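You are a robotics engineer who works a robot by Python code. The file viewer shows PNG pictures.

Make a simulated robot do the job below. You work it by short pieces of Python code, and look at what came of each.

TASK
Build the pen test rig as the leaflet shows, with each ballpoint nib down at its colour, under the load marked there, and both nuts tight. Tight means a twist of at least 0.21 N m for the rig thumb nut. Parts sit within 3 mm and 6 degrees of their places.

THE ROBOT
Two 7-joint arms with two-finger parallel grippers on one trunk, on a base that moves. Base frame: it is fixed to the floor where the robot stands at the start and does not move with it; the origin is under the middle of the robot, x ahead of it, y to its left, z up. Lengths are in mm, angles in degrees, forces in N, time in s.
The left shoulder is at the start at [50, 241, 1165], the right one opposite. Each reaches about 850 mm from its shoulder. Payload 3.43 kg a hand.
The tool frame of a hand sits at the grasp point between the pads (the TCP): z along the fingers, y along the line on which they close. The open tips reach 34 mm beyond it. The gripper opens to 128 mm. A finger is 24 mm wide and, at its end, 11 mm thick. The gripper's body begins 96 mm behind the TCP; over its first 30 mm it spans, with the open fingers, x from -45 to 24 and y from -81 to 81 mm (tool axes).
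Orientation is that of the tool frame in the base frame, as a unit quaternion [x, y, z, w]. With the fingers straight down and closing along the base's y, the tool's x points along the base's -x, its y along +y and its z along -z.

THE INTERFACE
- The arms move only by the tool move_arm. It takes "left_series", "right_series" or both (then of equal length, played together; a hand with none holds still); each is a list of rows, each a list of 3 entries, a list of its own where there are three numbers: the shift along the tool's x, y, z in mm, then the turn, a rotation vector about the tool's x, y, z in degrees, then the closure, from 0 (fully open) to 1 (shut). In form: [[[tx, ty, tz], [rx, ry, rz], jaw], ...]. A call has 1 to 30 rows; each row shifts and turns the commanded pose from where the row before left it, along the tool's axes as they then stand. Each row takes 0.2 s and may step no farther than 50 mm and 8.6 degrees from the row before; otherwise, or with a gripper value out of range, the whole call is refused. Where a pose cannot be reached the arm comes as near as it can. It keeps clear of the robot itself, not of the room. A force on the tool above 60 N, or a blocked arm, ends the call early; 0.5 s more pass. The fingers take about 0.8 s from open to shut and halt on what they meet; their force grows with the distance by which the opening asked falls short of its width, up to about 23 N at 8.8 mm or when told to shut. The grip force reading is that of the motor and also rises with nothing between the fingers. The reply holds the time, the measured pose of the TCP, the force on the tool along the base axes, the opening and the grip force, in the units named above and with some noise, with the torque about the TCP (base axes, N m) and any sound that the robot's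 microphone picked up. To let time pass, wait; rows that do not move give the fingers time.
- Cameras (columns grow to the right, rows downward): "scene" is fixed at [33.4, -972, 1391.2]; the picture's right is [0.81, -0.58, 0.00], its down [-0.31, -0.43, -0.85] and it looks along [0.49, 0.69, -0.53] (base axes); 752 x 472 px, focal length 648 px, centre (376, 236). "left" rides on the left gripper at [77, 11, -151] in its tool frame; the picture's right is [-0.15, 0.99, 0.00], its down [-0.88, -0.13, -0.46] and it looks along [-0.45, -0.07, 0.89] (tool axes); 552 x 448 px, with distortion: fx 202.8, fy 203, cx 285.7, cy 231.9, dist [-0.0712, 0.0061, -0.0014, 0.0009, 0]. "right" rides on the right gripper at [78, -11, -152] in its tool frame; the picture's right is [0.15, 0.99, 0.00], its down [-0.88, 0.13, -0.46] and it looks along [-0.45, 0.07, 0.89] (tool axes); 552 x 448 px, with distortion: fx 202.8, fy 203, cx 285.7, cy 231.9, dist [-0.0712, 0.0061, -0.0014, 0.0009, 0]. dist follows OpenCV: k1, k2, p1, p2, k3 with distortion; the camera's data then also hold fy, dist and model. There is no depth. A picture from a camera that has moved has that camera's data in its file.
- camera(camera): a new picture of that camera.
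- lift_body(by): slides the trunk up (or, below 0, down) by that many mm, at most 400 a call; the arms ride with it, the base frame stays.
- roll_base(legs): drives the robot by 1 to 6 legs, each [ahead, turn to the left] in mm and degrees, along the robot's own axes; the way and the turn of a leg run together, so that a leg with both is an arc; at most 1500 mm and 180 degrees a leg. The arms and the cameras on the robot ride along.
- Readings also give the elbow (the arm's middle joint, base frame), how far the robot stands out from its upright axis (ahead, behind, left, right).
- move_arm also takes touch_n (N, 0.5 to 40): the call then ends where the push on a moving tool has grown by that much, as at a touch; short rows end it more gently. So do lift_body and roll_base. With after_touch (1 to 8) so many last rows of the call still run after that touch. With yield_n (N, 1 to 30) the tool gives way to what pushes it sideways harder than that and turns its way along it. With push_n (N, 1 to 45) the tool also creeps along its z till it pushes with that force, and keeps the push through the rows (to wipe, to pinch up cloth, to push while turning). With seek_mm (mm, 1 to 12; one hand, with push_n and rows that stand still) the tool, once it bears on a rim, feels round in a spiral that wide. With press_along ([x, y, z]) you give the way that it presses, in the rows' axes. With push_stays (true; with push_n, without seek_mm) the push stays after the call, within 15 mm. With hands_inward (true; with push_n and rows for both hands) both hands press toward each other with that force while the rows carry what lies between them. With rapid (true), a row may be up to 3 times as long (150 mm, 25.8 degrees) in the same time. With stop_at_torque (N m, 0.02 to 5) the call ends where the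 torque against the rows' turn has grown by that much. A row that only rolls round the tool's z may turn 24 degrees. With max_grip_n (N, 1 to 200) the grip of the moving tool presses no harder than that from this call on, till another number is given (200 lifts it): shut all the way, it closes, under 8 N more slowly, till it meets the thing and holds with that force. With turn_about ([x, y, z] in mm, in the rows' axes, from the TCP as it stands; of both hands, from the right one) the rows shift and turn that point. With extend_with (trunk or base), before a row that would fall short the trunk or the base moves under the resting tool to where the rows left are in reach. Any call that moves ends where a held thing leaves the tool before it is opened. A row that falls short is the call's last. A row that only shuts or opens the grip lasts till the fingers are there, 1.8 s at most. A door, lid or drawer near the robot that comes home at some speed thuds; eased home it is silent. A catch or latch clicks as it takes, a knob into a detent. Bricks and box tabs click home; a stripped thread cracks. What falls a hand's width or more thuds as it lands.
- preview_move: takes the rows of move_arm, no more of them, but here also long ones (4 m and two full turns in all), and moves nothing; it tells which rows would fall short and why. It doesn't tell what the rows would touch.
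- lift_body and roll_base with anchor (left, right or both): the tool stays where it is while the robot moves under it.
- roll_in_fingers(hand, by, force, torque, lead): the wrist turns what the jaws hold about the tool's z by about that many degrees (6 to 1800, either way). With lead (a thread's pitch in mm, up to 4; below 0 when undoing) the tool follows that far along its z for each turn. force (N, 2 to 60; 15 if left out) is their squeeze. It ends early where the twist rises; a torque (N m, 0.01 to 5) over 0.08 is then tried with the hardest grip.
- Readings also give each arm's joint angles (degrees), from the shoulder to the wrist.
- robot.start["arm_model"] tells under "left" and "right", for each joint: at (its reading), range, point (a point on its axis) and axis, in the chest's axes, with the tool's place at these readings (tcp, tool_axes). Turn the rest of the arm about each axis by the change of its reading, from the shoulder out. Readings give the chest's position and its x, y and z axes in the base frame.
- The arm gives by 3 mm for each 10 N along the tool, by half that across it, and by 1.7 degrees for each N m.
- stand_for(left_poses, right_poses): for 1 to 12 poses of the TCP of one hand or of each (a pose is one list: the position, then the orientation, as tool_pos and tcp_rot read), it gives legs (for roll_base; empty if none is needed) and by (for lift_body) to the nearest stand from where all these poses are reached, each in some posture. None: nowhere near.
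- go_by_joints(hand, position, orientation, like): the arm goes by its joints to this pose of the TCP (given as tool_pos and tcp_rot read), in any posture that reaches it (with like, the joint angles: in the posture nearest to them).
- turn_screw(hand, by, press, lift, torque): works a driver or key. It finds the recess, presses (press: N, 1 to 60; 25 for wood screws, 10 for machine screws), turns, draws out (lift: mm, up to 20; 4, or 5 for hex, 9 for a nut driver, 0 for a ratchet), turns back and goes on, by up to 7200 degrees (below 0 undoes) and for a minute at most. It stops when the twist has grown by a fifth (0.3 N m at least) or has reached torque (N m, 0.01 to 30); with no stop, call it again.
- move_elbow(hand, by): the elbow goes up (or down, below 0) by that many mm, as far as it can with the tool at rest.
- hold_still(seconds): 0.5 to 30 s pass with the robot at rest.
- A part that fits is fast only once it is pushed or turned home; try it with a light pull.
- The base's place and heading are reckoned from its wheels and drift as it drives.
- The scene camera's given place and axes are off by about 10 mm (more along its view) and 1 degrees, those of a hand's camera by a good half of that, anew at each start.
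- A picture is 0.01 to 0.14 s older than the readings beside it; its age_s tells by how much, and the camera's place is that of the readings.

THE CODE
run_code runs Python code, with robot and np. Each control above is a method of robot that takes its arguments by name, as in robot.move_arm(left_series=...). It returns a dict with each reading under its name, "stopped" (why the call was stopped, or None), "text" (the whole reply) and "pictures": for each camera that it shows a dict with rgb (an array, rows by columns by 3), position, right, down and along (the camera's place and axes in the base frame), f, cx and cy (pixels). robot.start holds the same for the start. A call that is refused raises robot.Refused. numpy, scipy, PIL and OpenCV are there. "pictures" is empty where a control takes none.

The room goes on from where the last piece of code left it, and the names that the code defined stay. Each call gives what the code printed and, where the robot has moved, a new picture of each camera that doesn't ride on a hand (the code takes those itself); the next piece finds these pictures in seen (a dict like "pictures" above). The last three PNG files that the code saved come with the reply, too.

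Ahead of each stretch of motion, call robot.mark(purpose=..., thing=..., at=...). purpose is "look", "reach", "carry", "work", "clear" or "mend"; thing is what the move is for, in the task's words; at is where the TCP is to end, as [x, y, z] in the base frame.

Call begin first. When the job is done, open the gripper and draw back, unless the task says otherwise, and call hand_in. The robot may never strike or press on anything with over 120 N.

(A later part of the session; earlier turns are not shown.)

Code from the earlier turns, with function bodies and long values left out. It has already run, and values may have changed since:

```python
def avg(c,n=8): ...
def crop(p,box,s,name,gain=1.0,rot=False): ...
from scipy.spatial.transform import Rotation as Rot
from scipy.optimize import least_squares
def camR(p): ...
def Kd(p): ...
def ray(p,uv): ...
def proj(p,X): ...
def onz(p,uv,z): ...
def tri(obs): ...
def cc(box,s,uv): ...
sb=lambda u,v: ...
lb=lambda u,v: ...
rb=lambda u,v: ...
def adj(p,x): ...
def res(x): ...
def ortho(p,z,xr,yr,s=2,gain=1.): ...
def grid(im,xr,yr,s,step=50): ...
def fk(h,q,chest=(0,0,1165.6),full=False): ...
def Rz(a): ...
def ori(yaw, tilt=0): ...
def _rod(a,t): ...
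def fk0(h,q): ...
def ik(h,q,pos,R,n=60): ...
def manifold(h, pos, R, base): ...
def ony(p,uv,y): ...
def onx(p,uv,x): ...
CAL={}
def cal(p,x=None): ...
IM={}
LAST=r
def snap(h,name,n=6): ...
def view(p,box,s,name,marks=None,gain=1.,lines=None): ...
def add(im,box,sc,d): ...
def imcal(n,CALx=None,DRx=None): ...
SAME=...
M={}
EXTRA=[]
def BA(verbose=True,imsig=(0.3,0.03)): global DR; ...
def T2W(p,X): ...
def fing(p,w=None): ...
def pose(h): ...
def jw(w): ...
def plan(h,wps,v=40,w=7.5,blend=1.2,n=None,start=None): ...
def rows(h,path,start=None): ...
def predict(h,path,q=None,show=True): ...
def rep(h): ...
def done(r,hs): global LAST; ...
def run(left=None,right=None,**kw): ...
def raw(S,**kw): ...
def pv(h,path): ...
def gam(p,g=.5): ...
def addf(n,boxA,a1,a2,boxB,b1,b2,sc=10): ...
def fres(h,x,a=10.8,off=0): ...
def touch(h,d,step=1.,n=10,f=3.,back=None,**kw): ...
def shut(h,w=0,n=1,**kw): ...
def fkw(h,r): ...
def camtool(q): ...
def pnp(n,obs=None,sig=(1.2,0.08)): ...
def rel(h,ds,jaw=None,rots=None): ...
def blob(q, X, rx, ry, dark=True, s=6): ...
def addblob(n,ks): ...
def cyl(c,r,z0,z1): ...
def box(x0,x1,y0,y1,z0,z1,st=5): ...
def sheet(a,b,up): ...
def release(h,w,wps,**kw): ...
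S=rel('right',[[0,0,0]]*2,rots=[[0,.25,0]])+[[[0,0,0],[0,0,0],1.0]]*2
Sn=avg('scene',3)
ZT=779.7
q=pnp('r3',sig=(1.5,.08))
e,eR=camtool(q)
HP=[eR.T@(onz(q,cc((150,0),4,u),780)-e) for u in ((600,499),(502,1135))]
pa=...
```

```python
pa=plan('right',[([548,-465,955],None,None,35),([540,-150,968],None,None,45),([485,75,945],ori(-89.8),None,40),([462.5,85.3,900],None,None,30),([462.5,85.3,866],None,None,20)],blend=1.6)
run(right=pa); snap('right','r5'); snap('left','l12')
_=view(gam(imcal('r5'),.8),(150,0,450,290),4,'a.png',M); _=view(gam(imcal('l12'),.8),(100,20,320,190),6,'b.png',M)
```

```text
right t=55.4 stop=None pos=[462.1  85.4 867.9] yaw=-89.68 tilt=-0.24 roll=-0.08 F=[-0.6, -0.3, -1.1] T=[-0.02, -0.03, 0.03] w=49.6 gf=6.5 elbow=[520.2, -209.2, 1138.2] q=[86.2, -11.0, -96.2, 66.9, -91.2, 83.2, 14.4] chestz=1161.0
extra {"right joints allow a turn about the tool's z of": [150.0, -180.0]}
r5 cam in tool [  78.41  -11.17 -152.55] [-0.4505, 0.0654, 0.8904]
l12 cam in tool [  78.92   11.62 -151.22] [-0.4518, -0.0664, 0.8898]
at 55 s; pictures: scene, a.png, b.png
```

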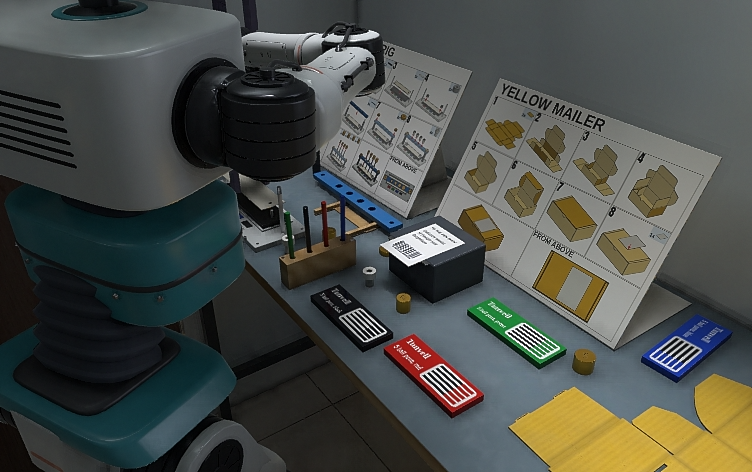

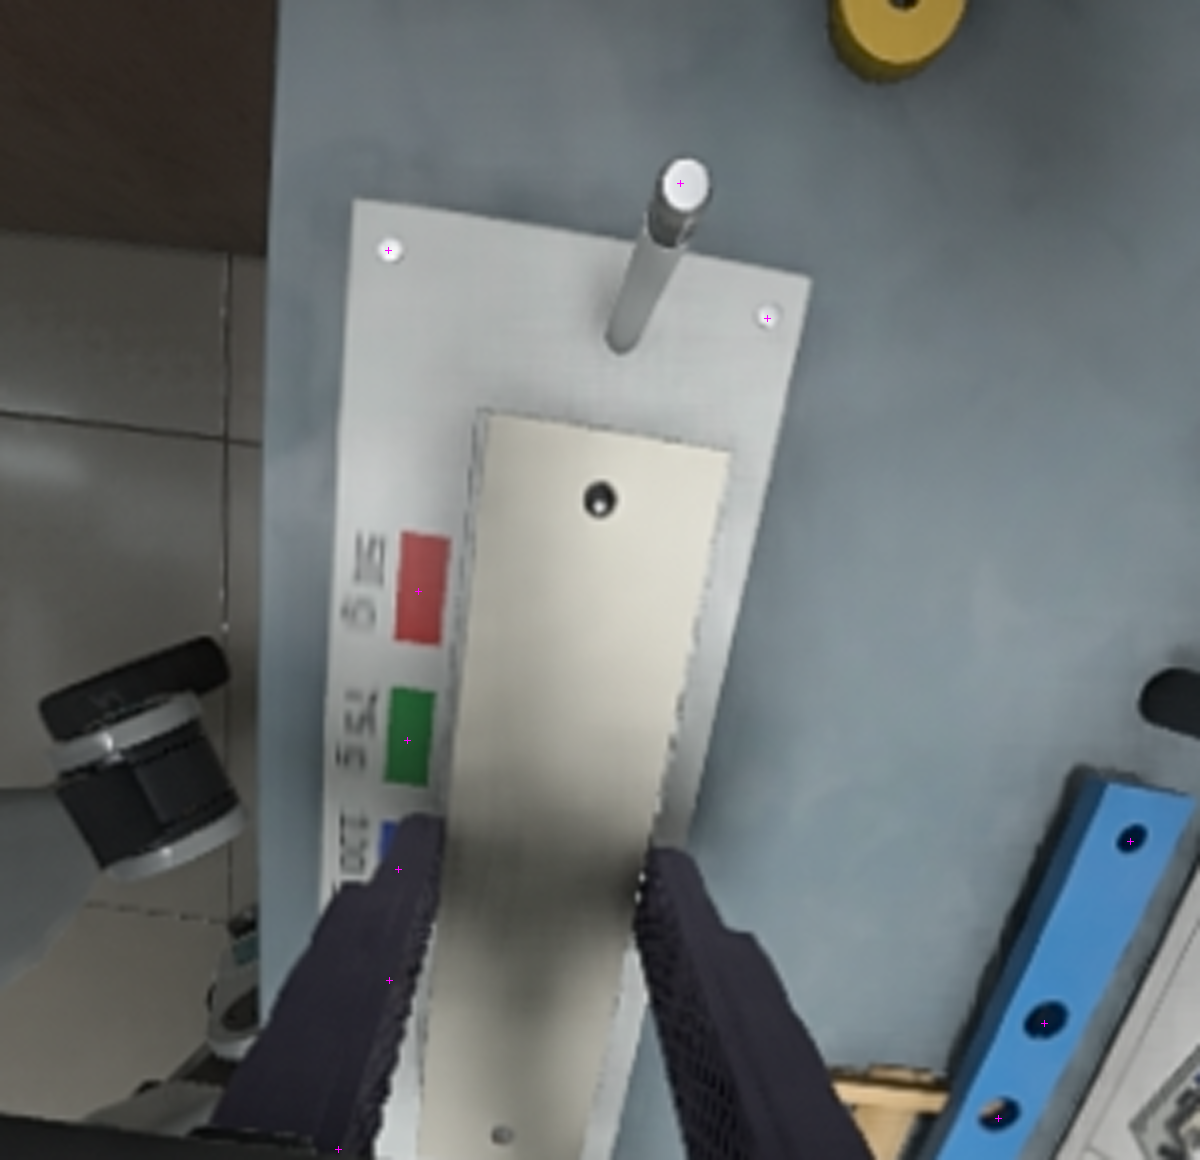

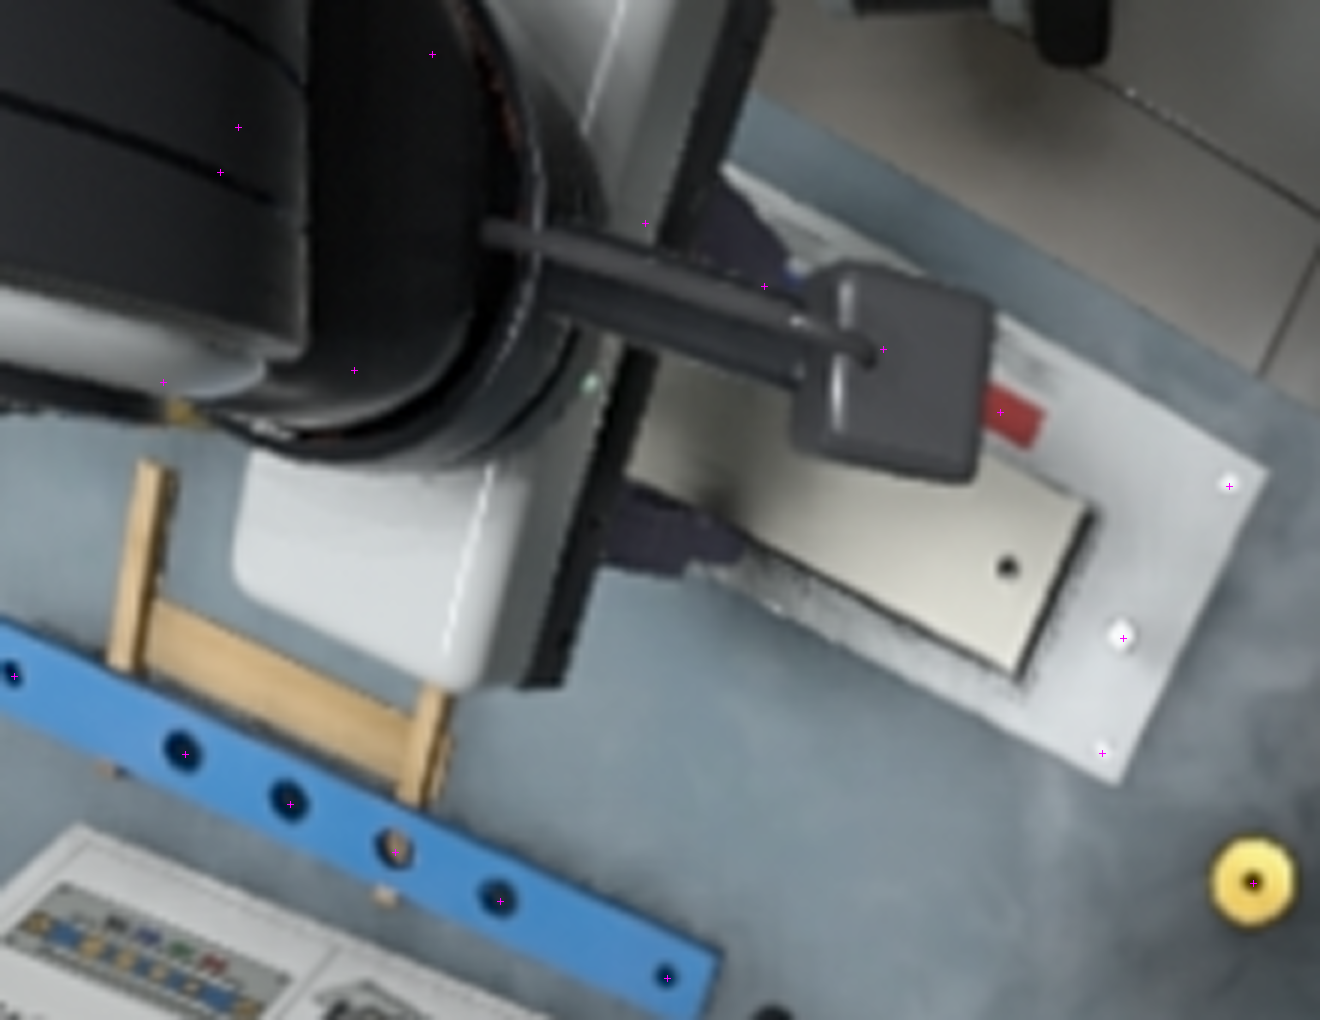

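```python
add('r5',(150,0),4,dict(scr_FL=(391,250),scr_BL=(768,315),postL=(685,184),red=(422,589),green=(410,737),barL=(1131,838),h0=(1045,1019),h1=(998,1114),pinL=(599,505)))
add('l10',(200,30),7,dict(scr_BR=(185,259),scr_FR=(960,129),black=(878,821),pinR=(530,667)))
add('l11',(60,20),4,dict(pinR=(486,202),pinL=(831,384)))
add('S0',(225,165),10,dict(pinR=(466,440)))
SAME.append(['pinL','pinR'])
BA(verbose=False,imsig=(1,0.04))
for k in ['pinL','pinR','postL','postR','black','red']: print(k,M[k])
q=pnp('r5',sig=(1.5,.08)); e,eR=camtool(q); print(e,[e+eR@h for h in HP])
print([onz(q,cc((150,0),4,u),e[2]-34.3) for u in ((600,499),(502,1135))])
```

```text
cost 91.85872955440291 {'left': array([ -3.13,   1.8 , -13.46,   0.06,  -0.12,  -0.43]), 'right': array([-1.1 ,  1.3 , -0.84,  0.88,  0.35,  0.4 ]), 'scene': array([  0.52,  -3.14, -21.68,   0.58,  -0.98,  -0.3 ])} [ 1.1 -5.  -0.1]
pinL [461.58 171.06 819.77]
pinR [462.38   1.77 819.79]
postL [462.26 210.88 882.83]
postR [462.98 -39.11 882.87]
black [420.53  25.52 790.78]
red [419.85 145.22 790.71]
r5 corr [-0.51 -0.28  0.83 -0.03 -0.01 -0.02] rms 0.09
[461.38  85.69 869.2 ] [array([460.58, 171.44, 835.2 ]), array([461.81,   2.46, 834.49])]
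[array([460.57, 171.49, 834.9 ]), array([461.7 ,   2.64, 834.9 ])]
at 55 s; pictures: none, as the robot has not moved
```

```python
r=raw({'right':rel('right',[[.8,-.5,-5],[0,0,-5],[0,0,-4],[0,0,-3],[0,0,-3],[0,0,-3],[0,0,-3],[0,0,-2.5],[0,0,-2],[0,0,-1.5]],rots=[[0,0,-.1]])},touch_n=5)
snap('right','r6'); _=view(gam(imcal('r6'),.8),(150,0,450,290),4,'a.png',M)
Sn=avg('scene',3); _=view(Sn,(225,165,315,255),10,'b.png',gain=1.5)
```

```text
right t=57.6 stop=None pos=[463.5  85.6 838. ] yaw=-90.08 tilt=-0.32 roll=-0.16 F=[-0.9, 1.2, 4.4] T=[-0.08, -0.07, 0.0] w=49.7 gf=6.6 elbow=[516.3, -209.0, 1122.2] q=[83.3, -11.3, -98.4, 65.6, -93.0, 80.6, 14.2] chestz=1161.1
extra {"right joints allow a turn about the tool's z of": [160.0, -180.0]}
r6 cam in tool [  76.15  -12.44 -153.54] [-0.4511, 0.0669, 0.89]
at 58 s; pictures: scene, a.png, b.png
```

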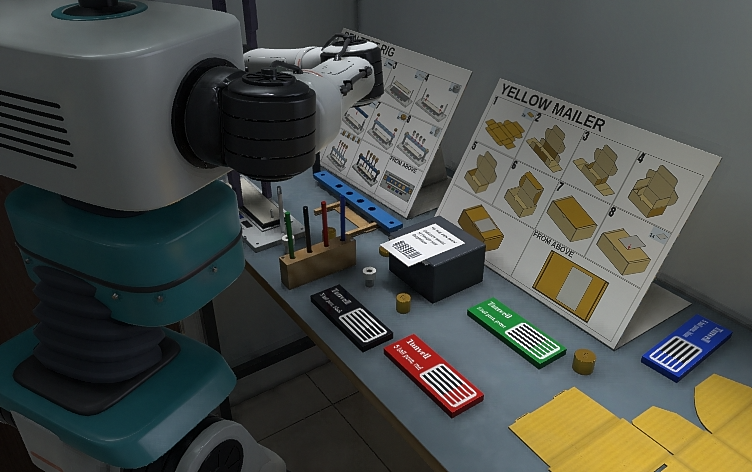

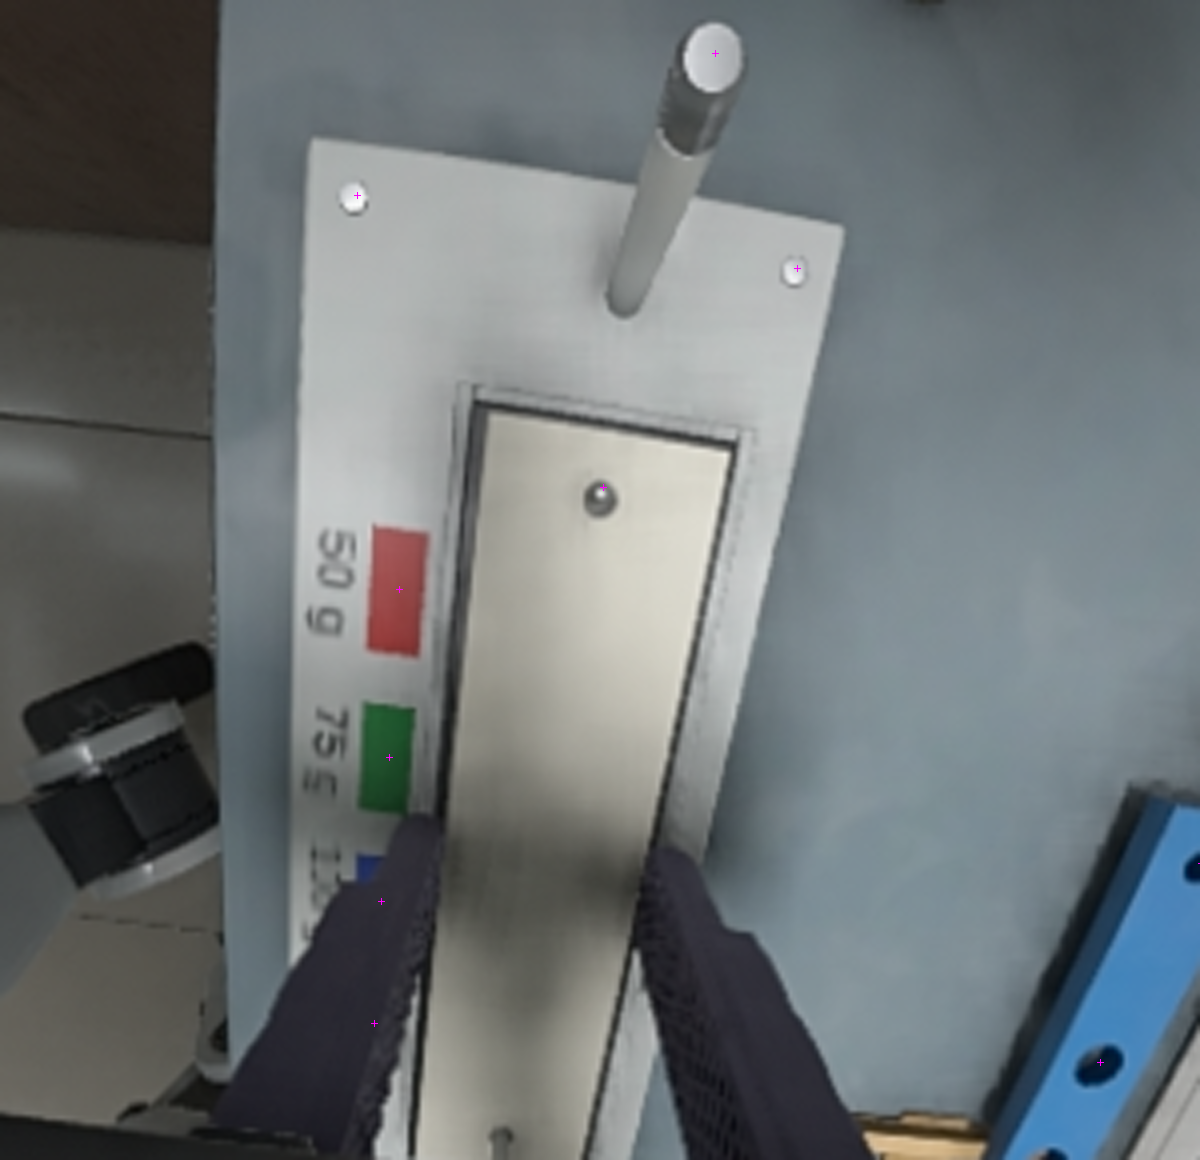

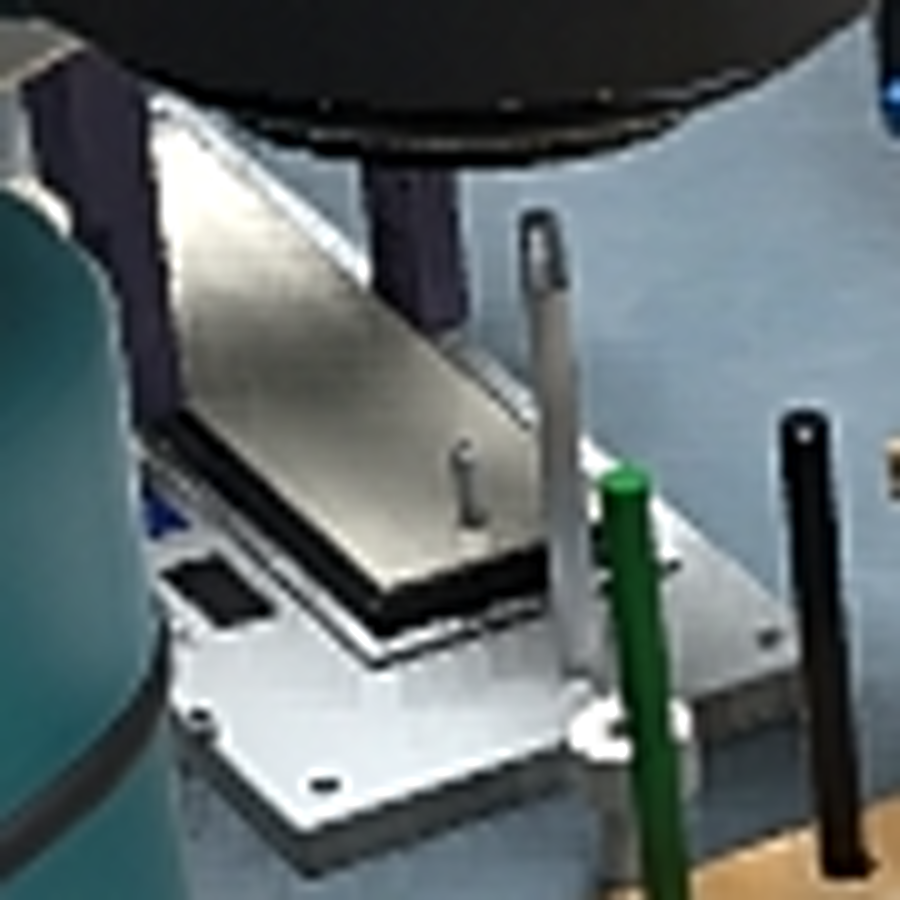

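```python
add('r6',(150,0),4,dict(scr_FL=(354,198),scr_BL=(794,271),postL=(713,57),red=(397,591),green=(386,759),h0=(1099,1065),pinL=(600,494)))
OB={}
OB['wall']=np.vstack([box(150,900,395,396,780,1400,15),box(350,414,380,381,780,1400,10)])
OB['leaflet']=sheet((675,304,780),(690.4,-121,780),(148.5,8,259))
OB['leaflet2']=sheet((703.6,-175,780),(710,-590,780),(148,2,259))
OB['table']=box(376,900,-700,364,779.6,779.7,6)
def setob():
    for k,r_ in (('col1',11.5),('col2',11.5),('sp1',8),('sp2',8),('nutL',15),('nutR',15),('wL',10),('wB',12),('wC',13),('wD',14),('bushA',11),('bushB',11),('bushC',11),('bushD',11),('postL',4),('postR',4)):
        if k not in GONE: OB[k]=cyl(M[k],r_,780,M[k][2])
        else: OB.pop(k,None)
GONE=set(); setob()
OB['base']=box(396,506,-59,231,780,792); OB['platen']=box(434,490,-14,186,792,802)
OB['pins']=np.vstack([cyl(M[k],2.5,802,821) for k in ('pinL','pinR')])
OB['bar']=box(622,653,-155,126,790,800); OB['rack']=box(553,662,-102,10,780,790)
OB['holder']=box(392,530,-196,-162,780,830); OB['label']=np.vstack([box(556,684,-355,-235,780,842),box(525,650,-340,-250,842,846)])
for k in ('red','green','blue','black'): OB['pen_'+k]=cyl(M[k+'_top'],4,830,912)
def hboxes(h,w):
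    s=1 if h=='left' else -1; B={}
    for sg in (1,-1):
        B[f'tip{sg}']=((-12,12),sorted((sg*w/2,sg*(w/2+11))),(4,34)); B[f'fing{sg}']=((-12,12),sorted((sg*w/2,sg*(w/2+20))),(-96,6))
    B['body']=((-45,24),(-81,81),(-126,-96)); B['back']=((-48,48),(-81,81),(-165,-126)); B['wrist']=((-50,50),(-50,50),(-290,-165)); B['cam']=((40,108),sorted((-s*14,s*36)),(-195,-140))
    return B
def clear(h,p,R,w,skip=(),n=4,show=True):
    res={}
    for k,Pn in OB.items():
        if k in skip: continue
        L=(Pn-p)@R; L=L[np.abs(L).max(1)<420]
        if not len(L): continue
        for bn,b in hboxes(h,w).items():
            b=np.array(b,float); d=np.linalg.norm(np.maximum(np.maximum(b[:,0]-L,L-b[:,1]),0),axis=1).min()
            if d<res.get(k,(1e9,))[0]: res[k]=(round(float(d),1),bn)
    o=sorted(res.items(),key=lambda t:t[1][0])[:n]
    if show: print('clear',o)
    return o
def pclear(h,path,skip=(),w=None,n=4):
    best={}
    for i,(p,R,j) in enumerate(path):
        for k,(d,bn) in clear(h,p,R,w or (1-j)*128,skip,n=5,show=False):
            if d<best.get(k,(1e9,))[0]: best[k]=(d,bn,i)
    print('path clear',sorted(best.items(),key=lambda t:t[1][0])[:n])
def gp(G,R,g): return np.array(G,float)-R@np.array(g,float)
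for k in ('col2','col1'):
    for yaw,t in ((20,12),(30,12),(10,12),(20,16)):
        R=ori(yaw,t); p=gp([M[k][0],M[k][1],ZT+2.6],R,[4,0,34]); print(k,yaw,t,p,np.linalg.norm(p-R[:,2]*236-[69.9,17.7,1162]).round(0)); clear('left',p,R,36,skip=(k,'table'))
for k in ('pinL','pinR'):
    for yaw in (45,60,90):
        R=ori(yaw,12); p=gp([M[k][0],M[k][1],805],R,[4,0,34]); print(k,yaw); clear('left',p,R,34,skip=('platen','pins'))
robot.mark(purpose='clear',thing='paper strip',at=[590,-250,1010])
p0,_=pose('right')
release('right',60,[(p0+[0,0,75],None,None,30),([500,40,970],None,None),([590,-250,1010],ori(-90),56)])
```

```text
col2 20 12 [635.19 219.27 816.39] 563.0
clear [('col1', (8.1, 'tip1')), ('leaflet', (17.0, 'tip-1')), ('sp2', (21.7, 'fing-1')), ('bar', (54.6, 'fing-1'))]
col2 30 12 [635.42 218.77 816.39] 564.0
clear [('col1', (9.3, 'tip1')), ('leaflet', (13.8, 'tip-1')), ('sp2', (18.7, 'fing-1')), ('bar', (55.3, 'fing-1'))]
col2 10 12 [635.05 219.8  816.39] 564.0
clear [('col1', (10.1, 'tip1')), ('leaflet', (21.2, 'tip-1')), ('sp2', (23.7, 'fing-1')), ('bar', (55.2, 'fing-1'))]
col2 20 16 [632.96 218.46 816.09] 546.0
clear [('col1', (8.3, 'tip1')), ('leaflet', (17.6, 'tip-1')), ('sp2', (21.7, 'fing-1')), ('postL', (43.8, 'cam'))]
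col1 20 12 [640.47 271.41 816.39] 587.0
clear [('leaflet', (10.8, 'tip-1')), ('col2', (11.5, 'tip-1')), ('sp1', (15.7, 'fing1')), ('wall', (39.8, 'body'))]
col1 30 12 [640.7  270.91 816.39] 587.0
clear [('leaflet', (7.7, 'tip-1')), ('col2', (13.1, 'tip-1')), ('sp1', (18.9, 'fing1')), ('wall', (42.5, 'body'))]
col1 10 12 [640.33 271.94 816.39] 588.0
clear [('col2', (10.4, 'tip-1')), ('leaflet', (14.4, 'tip-1')), ('sp1', (14.8, 'fing1')), ('wall', (39.6, 'body'))]
col1 20 16 [638.24 270.6  816.09] 570.0
clear [('col2', (10.8, 'tip-1')), ('leaflet', (11.6, 'tip-1')), ('sp1', (15.6, 'fing1')), ('wall', (43.0, 'body'))]
pinL 45
clear [('postL', (9.4, 'tip1')), ('base', (11.3, 'tip1')), ('table', (23.7, 'tip-1')), ('nutL', (92.3, 'tip1'))]
pinL 60
clear [('base', (11.3, 'tip-1')), ('postL', (15.4, 'tip1')), ('table', (23.7, 'tip-1')), ('wL', (94.7, 'tip1'))]
pinL 90
clear [('base', (11.6, 'tip-1')), ('table', (23.8, 'tip-1')), ('postL', (25.3, 'tip-1')), ('nutL', (92.3, 'tip-1'))]
pinR 45
clear [('postR', (0.0, 'fing-1')), ('base', (11.4, 'tip-1')), ('table', (23.7, 'tip-1')), ('bushB', (56.7, 'fing-1'))]
pinR 60
clear [('postR', (6.2, 'fing-1')), ('base', (11.4, 'tip-1')), ('table', (23.7, 'tip-1')), ('rack', (61.4, 'tip-1'))]
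pinR 90
clear [('base', (11.5, 'tip1')), ('postR', (18.9, 'fing-1')), ('table', (23.8, 'tip-1')), ('pen_black', (55.8, 'cam'))]
right elbow end [ 566. -545. 1194.] ymax -209.0 zmin 1129.0 q end [ 99.  55. -84. 116. -79.  99.  -1.] margin [ 71.  12.  49.  28.  72.  16. 157.]
right t=62.0 stop=None pos=[ 589.  -251.2 1010.1] yaw=-90.00 tilt=0.16 roll=0.00 F=[-1.9, -0.3, 0.9] T=[-0.02, -0.03, 0.02] w=56.1 gf=0.2 elbow=[566.3, -544.8, 1193.0] q=[98.0, 55.0, -82.8, 116.5, -79.7, 100.4, -0.8] chestz=1161.0
extra {"right joints allow a turn about the tool's z of": [170.0, -170.0]}
at 62 s; pictures: scene
```

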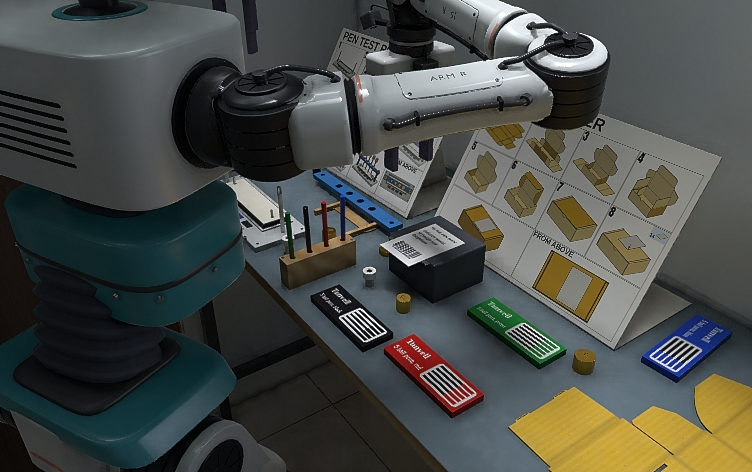

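```python
def est(h,n=None):
    # best pose without landmarks: mean of reading, camera place and joint angles
    p,R=pose(h); ps=[p,fkw(h,LAST)[0]]
    if n: e,R2=camtool(imcal(n)); ps.append(e); R=Rot.from_matrix([R,R2]).mean().as_matrix()
    return np.mean(ps,0),R
def circ(q,c,r,pol=0,ang=None,span=2.5,fixr=False,chan=None):
    # fit a level circle at height c[2]; pol>0: brighter inside, <0: darker inside
    c=np.array(c,float); A=np.radians(np.arange(0,360,5.)) if ang is None else np.radians(np.concatenate([np.arange(a,b,4.) for a,b in ang]))
    img=q['rgb'].astype(np.float32); img=np.sqrt(np.clip(img,0,None)) 
    if chan is not None: img=np.repeat((img@np.array(chan,np.float32))[...,None],3,2)
    for it in range(3):
        rs=r+np.arange(-span,span+.01,.1)
        X=np.stack([c[0]+np.outer(np.cos(A),rs),c[1]+np.outer(np.sin(A),rs),np.full((len(A),len(rs)),c[2])],-1)
        uv=proj(q,X.reshape(-1,3)).reshape(len(A),len(rs),2).astype(np.float32)
        pr=np.stack([ndi.map_coordinates(img[...,k],[uv[...,1],uv[...,0]],order=3,mode='nearest') for k in range(3)],-1)
        g=ndi.gaussian_filter1d(pr,2.5,axis=1,order=1)
        sc=np.linalg.norm(g,axis=2) if pol==0 else -pol*g.mean(2)
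        i=sc.argmax(1); wt=sc.max(1); ok=(i>0)&(i<len(rs)-1)&(wt>.25*np.median(wt))
        E=X[np.arange(len(A)),i][ok,:2]
        s=least_squares(lambda x:np.linalg.norm(E-x[:2],axis=1)-(r if fixr else x[2]),np.r_[c[:2],r],loss='cauchy',f_scale=.2)
        c[:2]=s.x[:2]; r=r if fixr else s.x[2]; span=max(1.2,span*.7)
    print('circle',c,'d=%.2f'%(2*r),'inl',int((np.abs(s.fun)<.35).sum()),'/',len(A)); return c,r
import scipy.ndimage as ndi
def ring(c,r): 
    a=np.linspace(0,2*np.pi,40); return np.stack([c[0]+r*np.cos(a),c[1]+r*np.sin(a),np.full(40,c[2])],1)
def zoom(q,X,name,rad=50,s=8,lines=None,marks=None,g=.75):
    u=proj(q,X)[0].round().astype(int); u=np.clip(u,rad,[552-rad,448-rad]); b=(u[0]-rad,u[1]-rad,u[0]+rad,u[1]+rad); print('box',b,'scale',s)
    return view(gam(q,g),b,s,name,marks=marks,lines=lines)
snap('right','r7'); snap('left','l13')
Rg=ori(15,13); G=gp([M['col2'][0],M['col2'][1],ZT+2.6],Rg,[4,0,34])
robot.mark(purpose='reach',thing='collar (paper weight ring)',at=G.round(0).tolist())
pa=plan('left',[(G+[-15,0,110],Rg,36),(G+[0,0,32],None,None,28)]); predict('left',pa); pclear('left',pa); pv('left',pa)
run(left=pa); snap('left','l14'); q=imcal('l14')
_=view(gam(q,.8),(130,20,430,300),4,'a.png',M); _=view(gam(imcal('r7'),.8),(60,0,460,280),3.5,'b.png',M)
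```

```text
r7 cam in tool [  78.26  -10.8  -154.02] [-0.4505, 0.0679, 0.8902]
l13 cam in tool [  78.92   11.62 -151.32] [-0.4516, -0.0664, 0.8898]
left elbow end [ 297.  231. 1167.] ymax 251.0 zmin 1167.0 q end [  93.   20. -114.   58.   99.  -60.   26.] margin [ 55.  43.  33.  56.  51.  22. 136.]
path clear [('sp2', (23.1, 'fing-1', 8)), ('col2', (23.8, 'tip-1', 8)), ('col1', (28.3, 'tip1', 8)), ('table', (32.8, 'tip1', 8))]
preview every row is in reach
left t=64.4 stop=None pos=[633.5 221.1 846.7] yaw=14.94 tilt=13.22 roll=0.12 F=[0.1, 0.4, -0.1] T=[-0.02, 0.01, 0.0] w=35.8 gf=0.1 elbow=[296.9, 233.6, 1164.2] q=[91.7, 20.4, -112.4, 58.1, 97.2, -60.6, 26.1] chestz=1161.9
extra {"left joints allow a turn about the tool's z of": [190.0, -150.0]}
l14 cam in tool [  75.75   12.86 -150.28] [-0.4497, -0.0684, 0.8906]
at 64 s; pictures: scene, a.png, b.png
```

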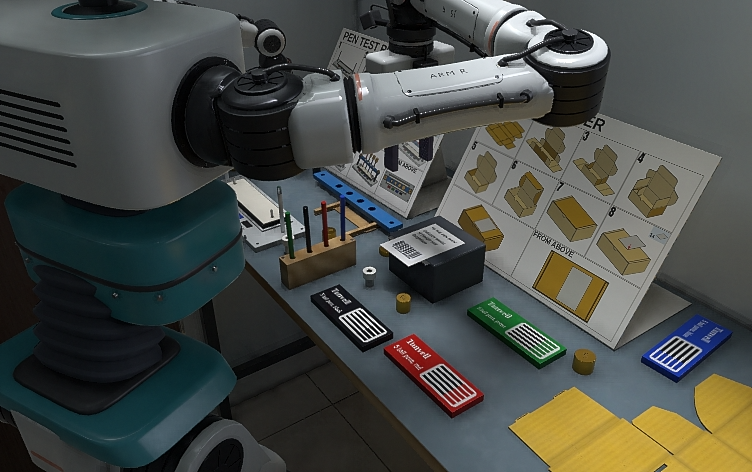

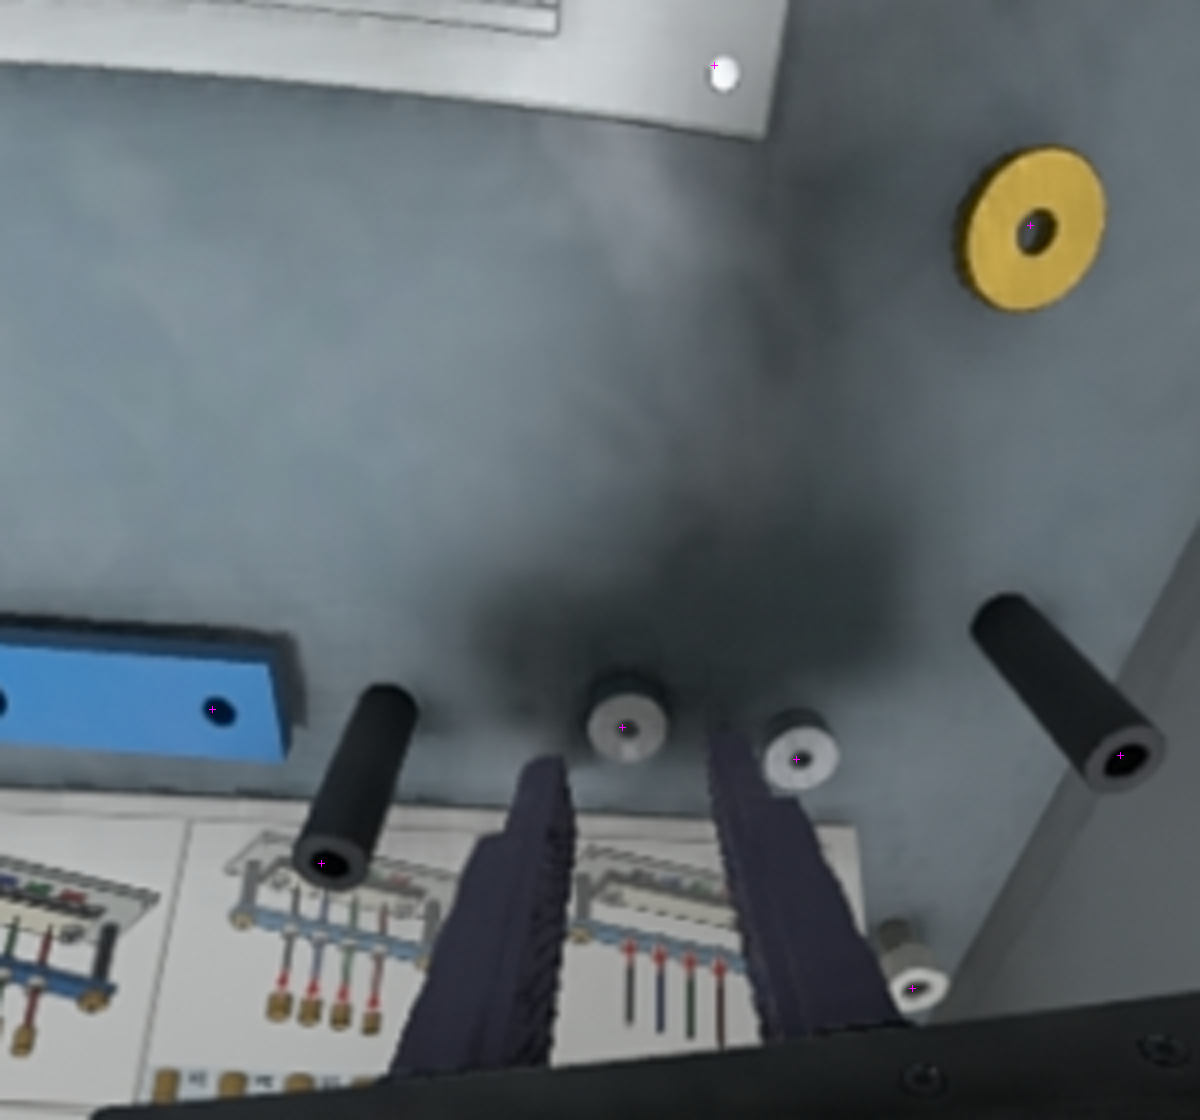

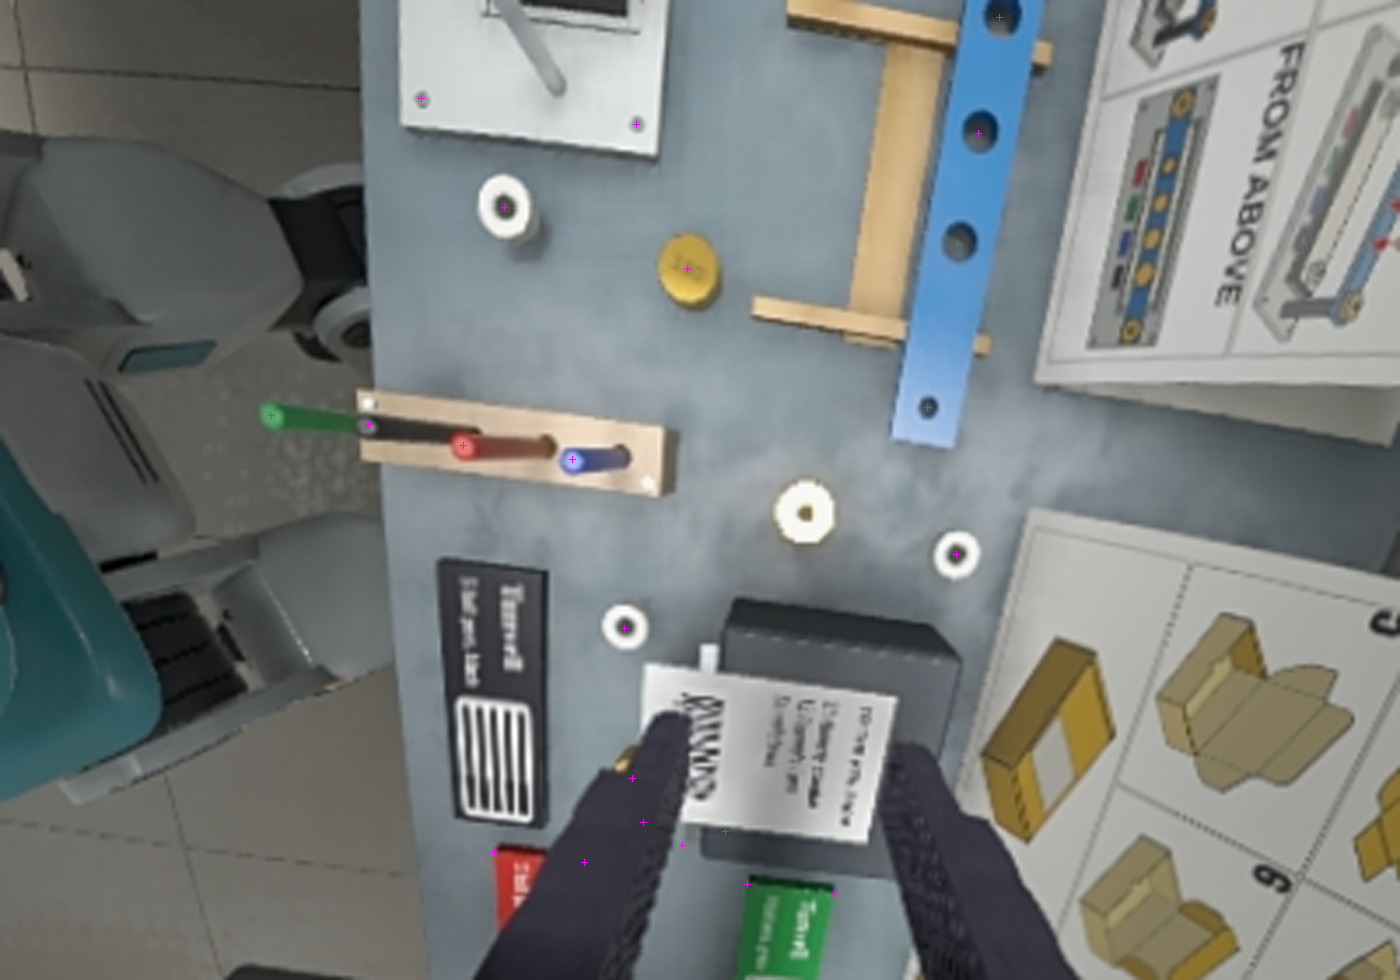

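```python
add('l14',(130,20),4,dict(scr_BL=(723,73),nutL=(1037,231),barL=(219,711),sp2=(329,863),sp1=(1125,759),col2=(628,728),col1=(801,759),bushD=(916,989)))
add('r7',(60,0),3.5,dict(scr_FR=(422,99),scr_BR=(637,124),bushB=(505,206),wC=(688,268),h2=(980,131),h3=(959,242),barR=(929,407),nutR=(805,512),bushC=(957,554),bushA=(625,627),green_top=(273,416),black_top=(368,426),red_top=(464,446),blue_top=(573,461)))
BA(verbose=False,imsig=(1,0.04))
q=pnp('l14',sig=(1.5,.08)); e,eR=camtool(q); print(e,est('left','l14')[0])
for k in ('col2','col1','sp1','sp2','nutL','bushD','nutR','postL','postR'): print(k,M[k])
c,r_=circ(q,M['col2'],11,1); circ(q,M['col1'],11,1,ang=[(-80,200)]); circ(q,M['col1'],3,-1,span=1.5); circ(q,M['nutL'],15); circ(q,M['nutL'],4,-1); circ(q,M['sp2'],4.5,-1); circ(q,M['sp2'],8,span=1.5)
G=gp([c[0],c[1],ZT+2.8],Rg,[4,0,34]); d=G-e; print(d)
raw({'left':rel('left',[d*[.6,.6,.3],d*[.4,.4,.35],d*[0,0,.22],d*[0,0,.13]])})
snap('left','l15'); q=imcal('l15'); _=zoom(q,M['col2'],'a.png',60,8,lines=[ring(c,r_)])
```

```text
cost 98.1884953603847 {'left': array([ -3.29,   1.82, -13.7 ,   0.05,  -0.1 ,  -0.44]), 'right': array([-0.98,  0.99, -0.87,  0.82,  0.33,  0.39]), 'scene': array([  0.64,  -2.45, -21.42,   0.62,  -0.98,  -0.33])} [ 1.07 -5.11 -0.09]
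l14 corr [-0.54 -1.46  0.53 -0.04  0.    0.02] rms 0.09
[633.8  221.28 846.74] [634.26 221.75 846.81]
col2 [638.22 220.54 790.24]
col1 [643.45 272.6  790.32]
sp1 [598.86 321.78 848.15]
sp2 [645.27 150.99 848.17]
nutL [511.52 289.44 788.64]
bushD [721.07 331.3  808.12]
nutR [ 590.53 -192.96  788.73]
postL [462.42 210.98 883.04]
postR [463.07 -39.2  883.02]
circle [638.27 220.23 790.24] d=22.27 inl 64 / 72
circle [643.24 272.38 790.32] d=21.78 inl 57 / 70
circle [643.47 272.38 790.32] d=5.64 inl 72 / 72
circle [511.76 289.24 788.64] d=28.29 inl 72 / 72
circle [511.74 289.26 788.64] d=8.14 inl 72 / 72
circle [645.33 151.14 848.17] d=7.72 inl 68 / 72
circle [645.06 151.13 848.17] d=17.42 inl 55 / 72
[  0.84  -2.03 -30.21]
left t=65.5 stop=None pos=[633.8 219.  817.9] yaw=14.93 tilt=13.09 roll=0.02 F=[0.2, 0.2, -0.8] T=[-0.03, 0.0, -0.05] w=35.8 gf=0.1 elbow=[299.4, 226.7, 1148.6] q=[89.4, 18.9, -114.7, 56.0, 98.0, -57.4, 25.7] chestz=1160.8
extra {"left joints allow a turn about the tool's z of": [190.0, -150.0]}
l15 cam in tool [  76.34   12.79 -150.19] [-0.4504, -0.0659, 0.8904]
box (np.int64(228), np.int64(157), np.int64(348), np.int64(277)) scale 8
at 66 s; pictures: scene, a.png
```

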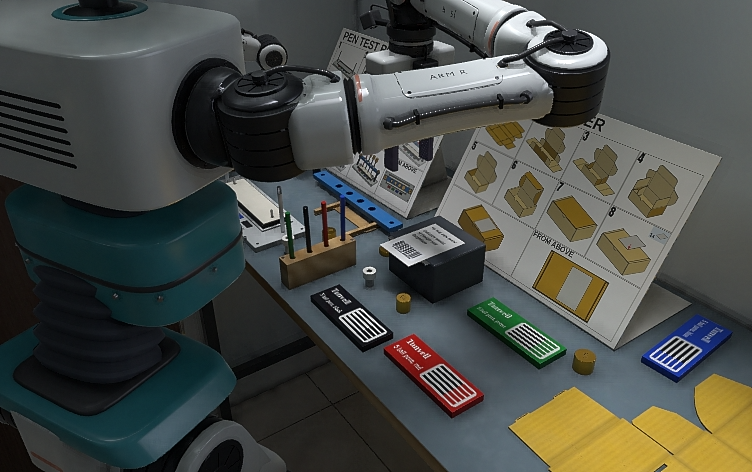

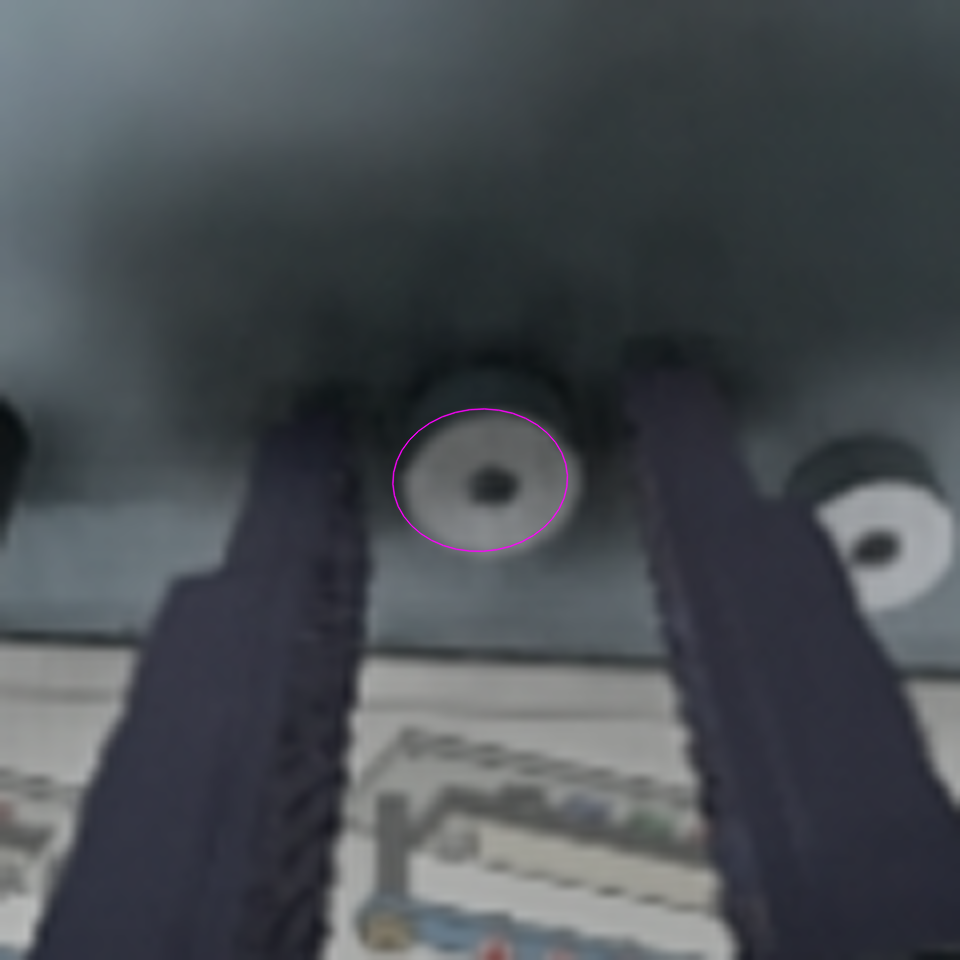

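```python
import io,contextlib
LM={'col1':(2.85,-1),'col2':(2.85,-1),'sp1':(3.9,-1),'sp2':(3.9,-1),'nutL':(14.1,0),'nutR':(14.1,0),'bushA':(4.3,-1),'bushB':(4.3,-1),'bushC':(4.3,-1),'bushD':(4.3,-1),'barL':(4.5,-1),'barR':(4.5,-1),'h0':(7.3,0),'h1':(7.3,0),'h2':(7.3,0),'h3':(7.3,0),'scr_FL':(2.9,0),'scr_FR':(2.9,0),'scr_BL':(2.9,0),'scr_BR':(2.9,0),'postL':(3.8,0),'postR':(3.8,0)}
def hidden(n,X,w=None,m=1.0):
    p=IM[n]; q=imcal(n); e,R=camtool(q); X=np.atleast_2d(X); h=p['hand']
    c=R.T@(q['position']-e); L=(X-e)@R; ts=np.linspace(0.05,1,120)[:,None,None]; S=c+(L-c)*ts; hid=np.zeros(len(X),bool)
    for bn,b in hboxes(h,p['w']).items():
        if bn in('cam','back','wrist'): continue
        b=np.array(b,float)+[-m,m]
        if bn=='body': b[0,1]=27; b[2,1]=-84
        hid|=((S>b[:,0])&(S<b[:,1])).all(2).any(0)
    uv=proj(q,X); return hid|(uv[:,0]<3)|(uv[:,0]>548)|(uv[:,1]<3)|(uv[:,1]>444)|(((X-q['position'])@q['along'])<20)
def rectfit(q,X,hx=6.2,hy=13.7,n=None):
    X=np.array(X,float); img=np.sqrt(np.clip(q['rgb'],0,None)).min(2); ts=np.arange(-3,3.01,.1)
    for it in range(2):
        o=[]
        for ax,hh,oh in ((0,hx,hy),(1,hy,hx)):
            e=[]
            for sg in (1,-1):
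                Pn=np.zeros((9,len(ts),3))+X; Pn[...,ax]+=sg*(hh+ts*(.7 if ax==0 else 1)); Pn[...,1-ax]+=np.linspace(-.6,.6,9)[:,None]*oh
                uv=proj(q,Pn.reshape(-1,3)); pr=ndi.map_coordinates(img,[uv[:,1],uv[:,0]],order=3,mode='nearest').reshape(9,-1).mean(0)
                g=ndi.gaussian_filter1d(pr,2.5,order=1); e.append(sg*(hh+ts[g.argmax()]*(.7 if ax==0 else 1)))
            o.append(e)
        o=np.array(o); X[:2]+=o.mean(1)
    return X,o[:,0]-o[:,1]
def auto(n,skip=(),sig=(1.3,.08),show=True):
    q=imcal(n); 
    for rnd in range(2):
        got={}
        for k in list(LM)+['red','green','blue','black']:
            if k in GONE or k in skip: continue
            if k in LM:
                r,pol=LM[k]
                if hidden(n,ring(M[k],r+1)[::4]).any(): continue
                f=io.StringIO()
                try:
                    with contextlib.redirect_stdout(f): c,rr=circ(q,M[k],r,pol,span=min(2.8,r*.8) if rnd==0 else 1.5)
                except Exception: continue
                inl=int(f.getvalue().split('inl')[1].split('/')[0])
                if inl>=56 and abs(rr-r)<.6 and np.linalg.norm(c-M[k])<(4 if rnd==0 else 1.5): got[k]=proj(q,c)[0]
            else:
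                if hidden(n,M[k]+np.array([[a,b,0] for a in (-8,8) for b in (-16,0,16)])).any(): continue
                c,sz=rectfit(q,M[k])
                if abs(sz[0]-12.3)<1.1 and abs(sz[1]-27.5)<1.2: got[k]=proj(q,c)[0]
        if not got: print('no landmarks'); return q
        with contextlib.redirect_stdout(io.StringIO()): q=pnp(n,[(M[k],u) for k,u in got.items()],sig)
    print(n,'corr',q['position']-imcal(n)['position'],{k:(proj(q,M[k])[0]-u).round(1).tolist() for k,u in got.items()})
    AUTO[n]=got; return q
AUTO={}
shut('left',0)
snap('left','l16'); q=auto('l16',skip=('col2',)); e,eR=camtool(q); print(e,est('left','l16')[0])
c,r_=circ(q,M['col2'],2.85,-1,span=2.2); HOLD={'left':eR.T@(c-e)}; HAX={'left':eR.T@[0,0,1]}; print(HOLD,HAX)
_=zoom(q,M['col2'],'a.png',60,8,lines=[ring(c,r_),ring(c,11)])
```

```text
left t=66.3 stop=None pos=[633.7 219.1 817.9] yaw=14.94 tilt=13.22 roll=0.12 F=[-0.1, 0.0, 0.2] T=[0.0, 0.03, 0.0] w=20.4 gf=23.6 elbow=[299.4, 226.7, 1148.6] q=[89.4, 18.9, -114.7, 56.1, 97.9, -57.4, 25.7] chestz=1160.8
extra {"left joints allow a turn about the tool's z of": [190.0, -150.0]}
l16 cam in tool [  75.94   12.91 -150.32] [-0.4487, -0.0671, 0.8912]
l16 corr [-0.59 -1.42 -0.17] {'col1': [0.0, 0.2], 'sp1': [-0.0, -0.6], 'sp2': [-0.0, 0.1], 'nutL': [0.2, -0.0], 'barL': [0.0, 0.0], 'h0': [-0.1, -0.1], 'scr_BL': [-0.1, 0.1]}
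[633.6  219.52 817.14] [634.02 219.76 817.54]
circle [638.05 220.78 790.24] d=5.97 inl 63 / 72
{'left': array([ 1.61,  0.01, 27.24])} {'left': array([-0.23,  0.  , -0.97])}
box (np.int64(229), np.int64(157), np.int64(349), np.int64(277)) scale 8
at 66 s; pictures: scene, a.png
```

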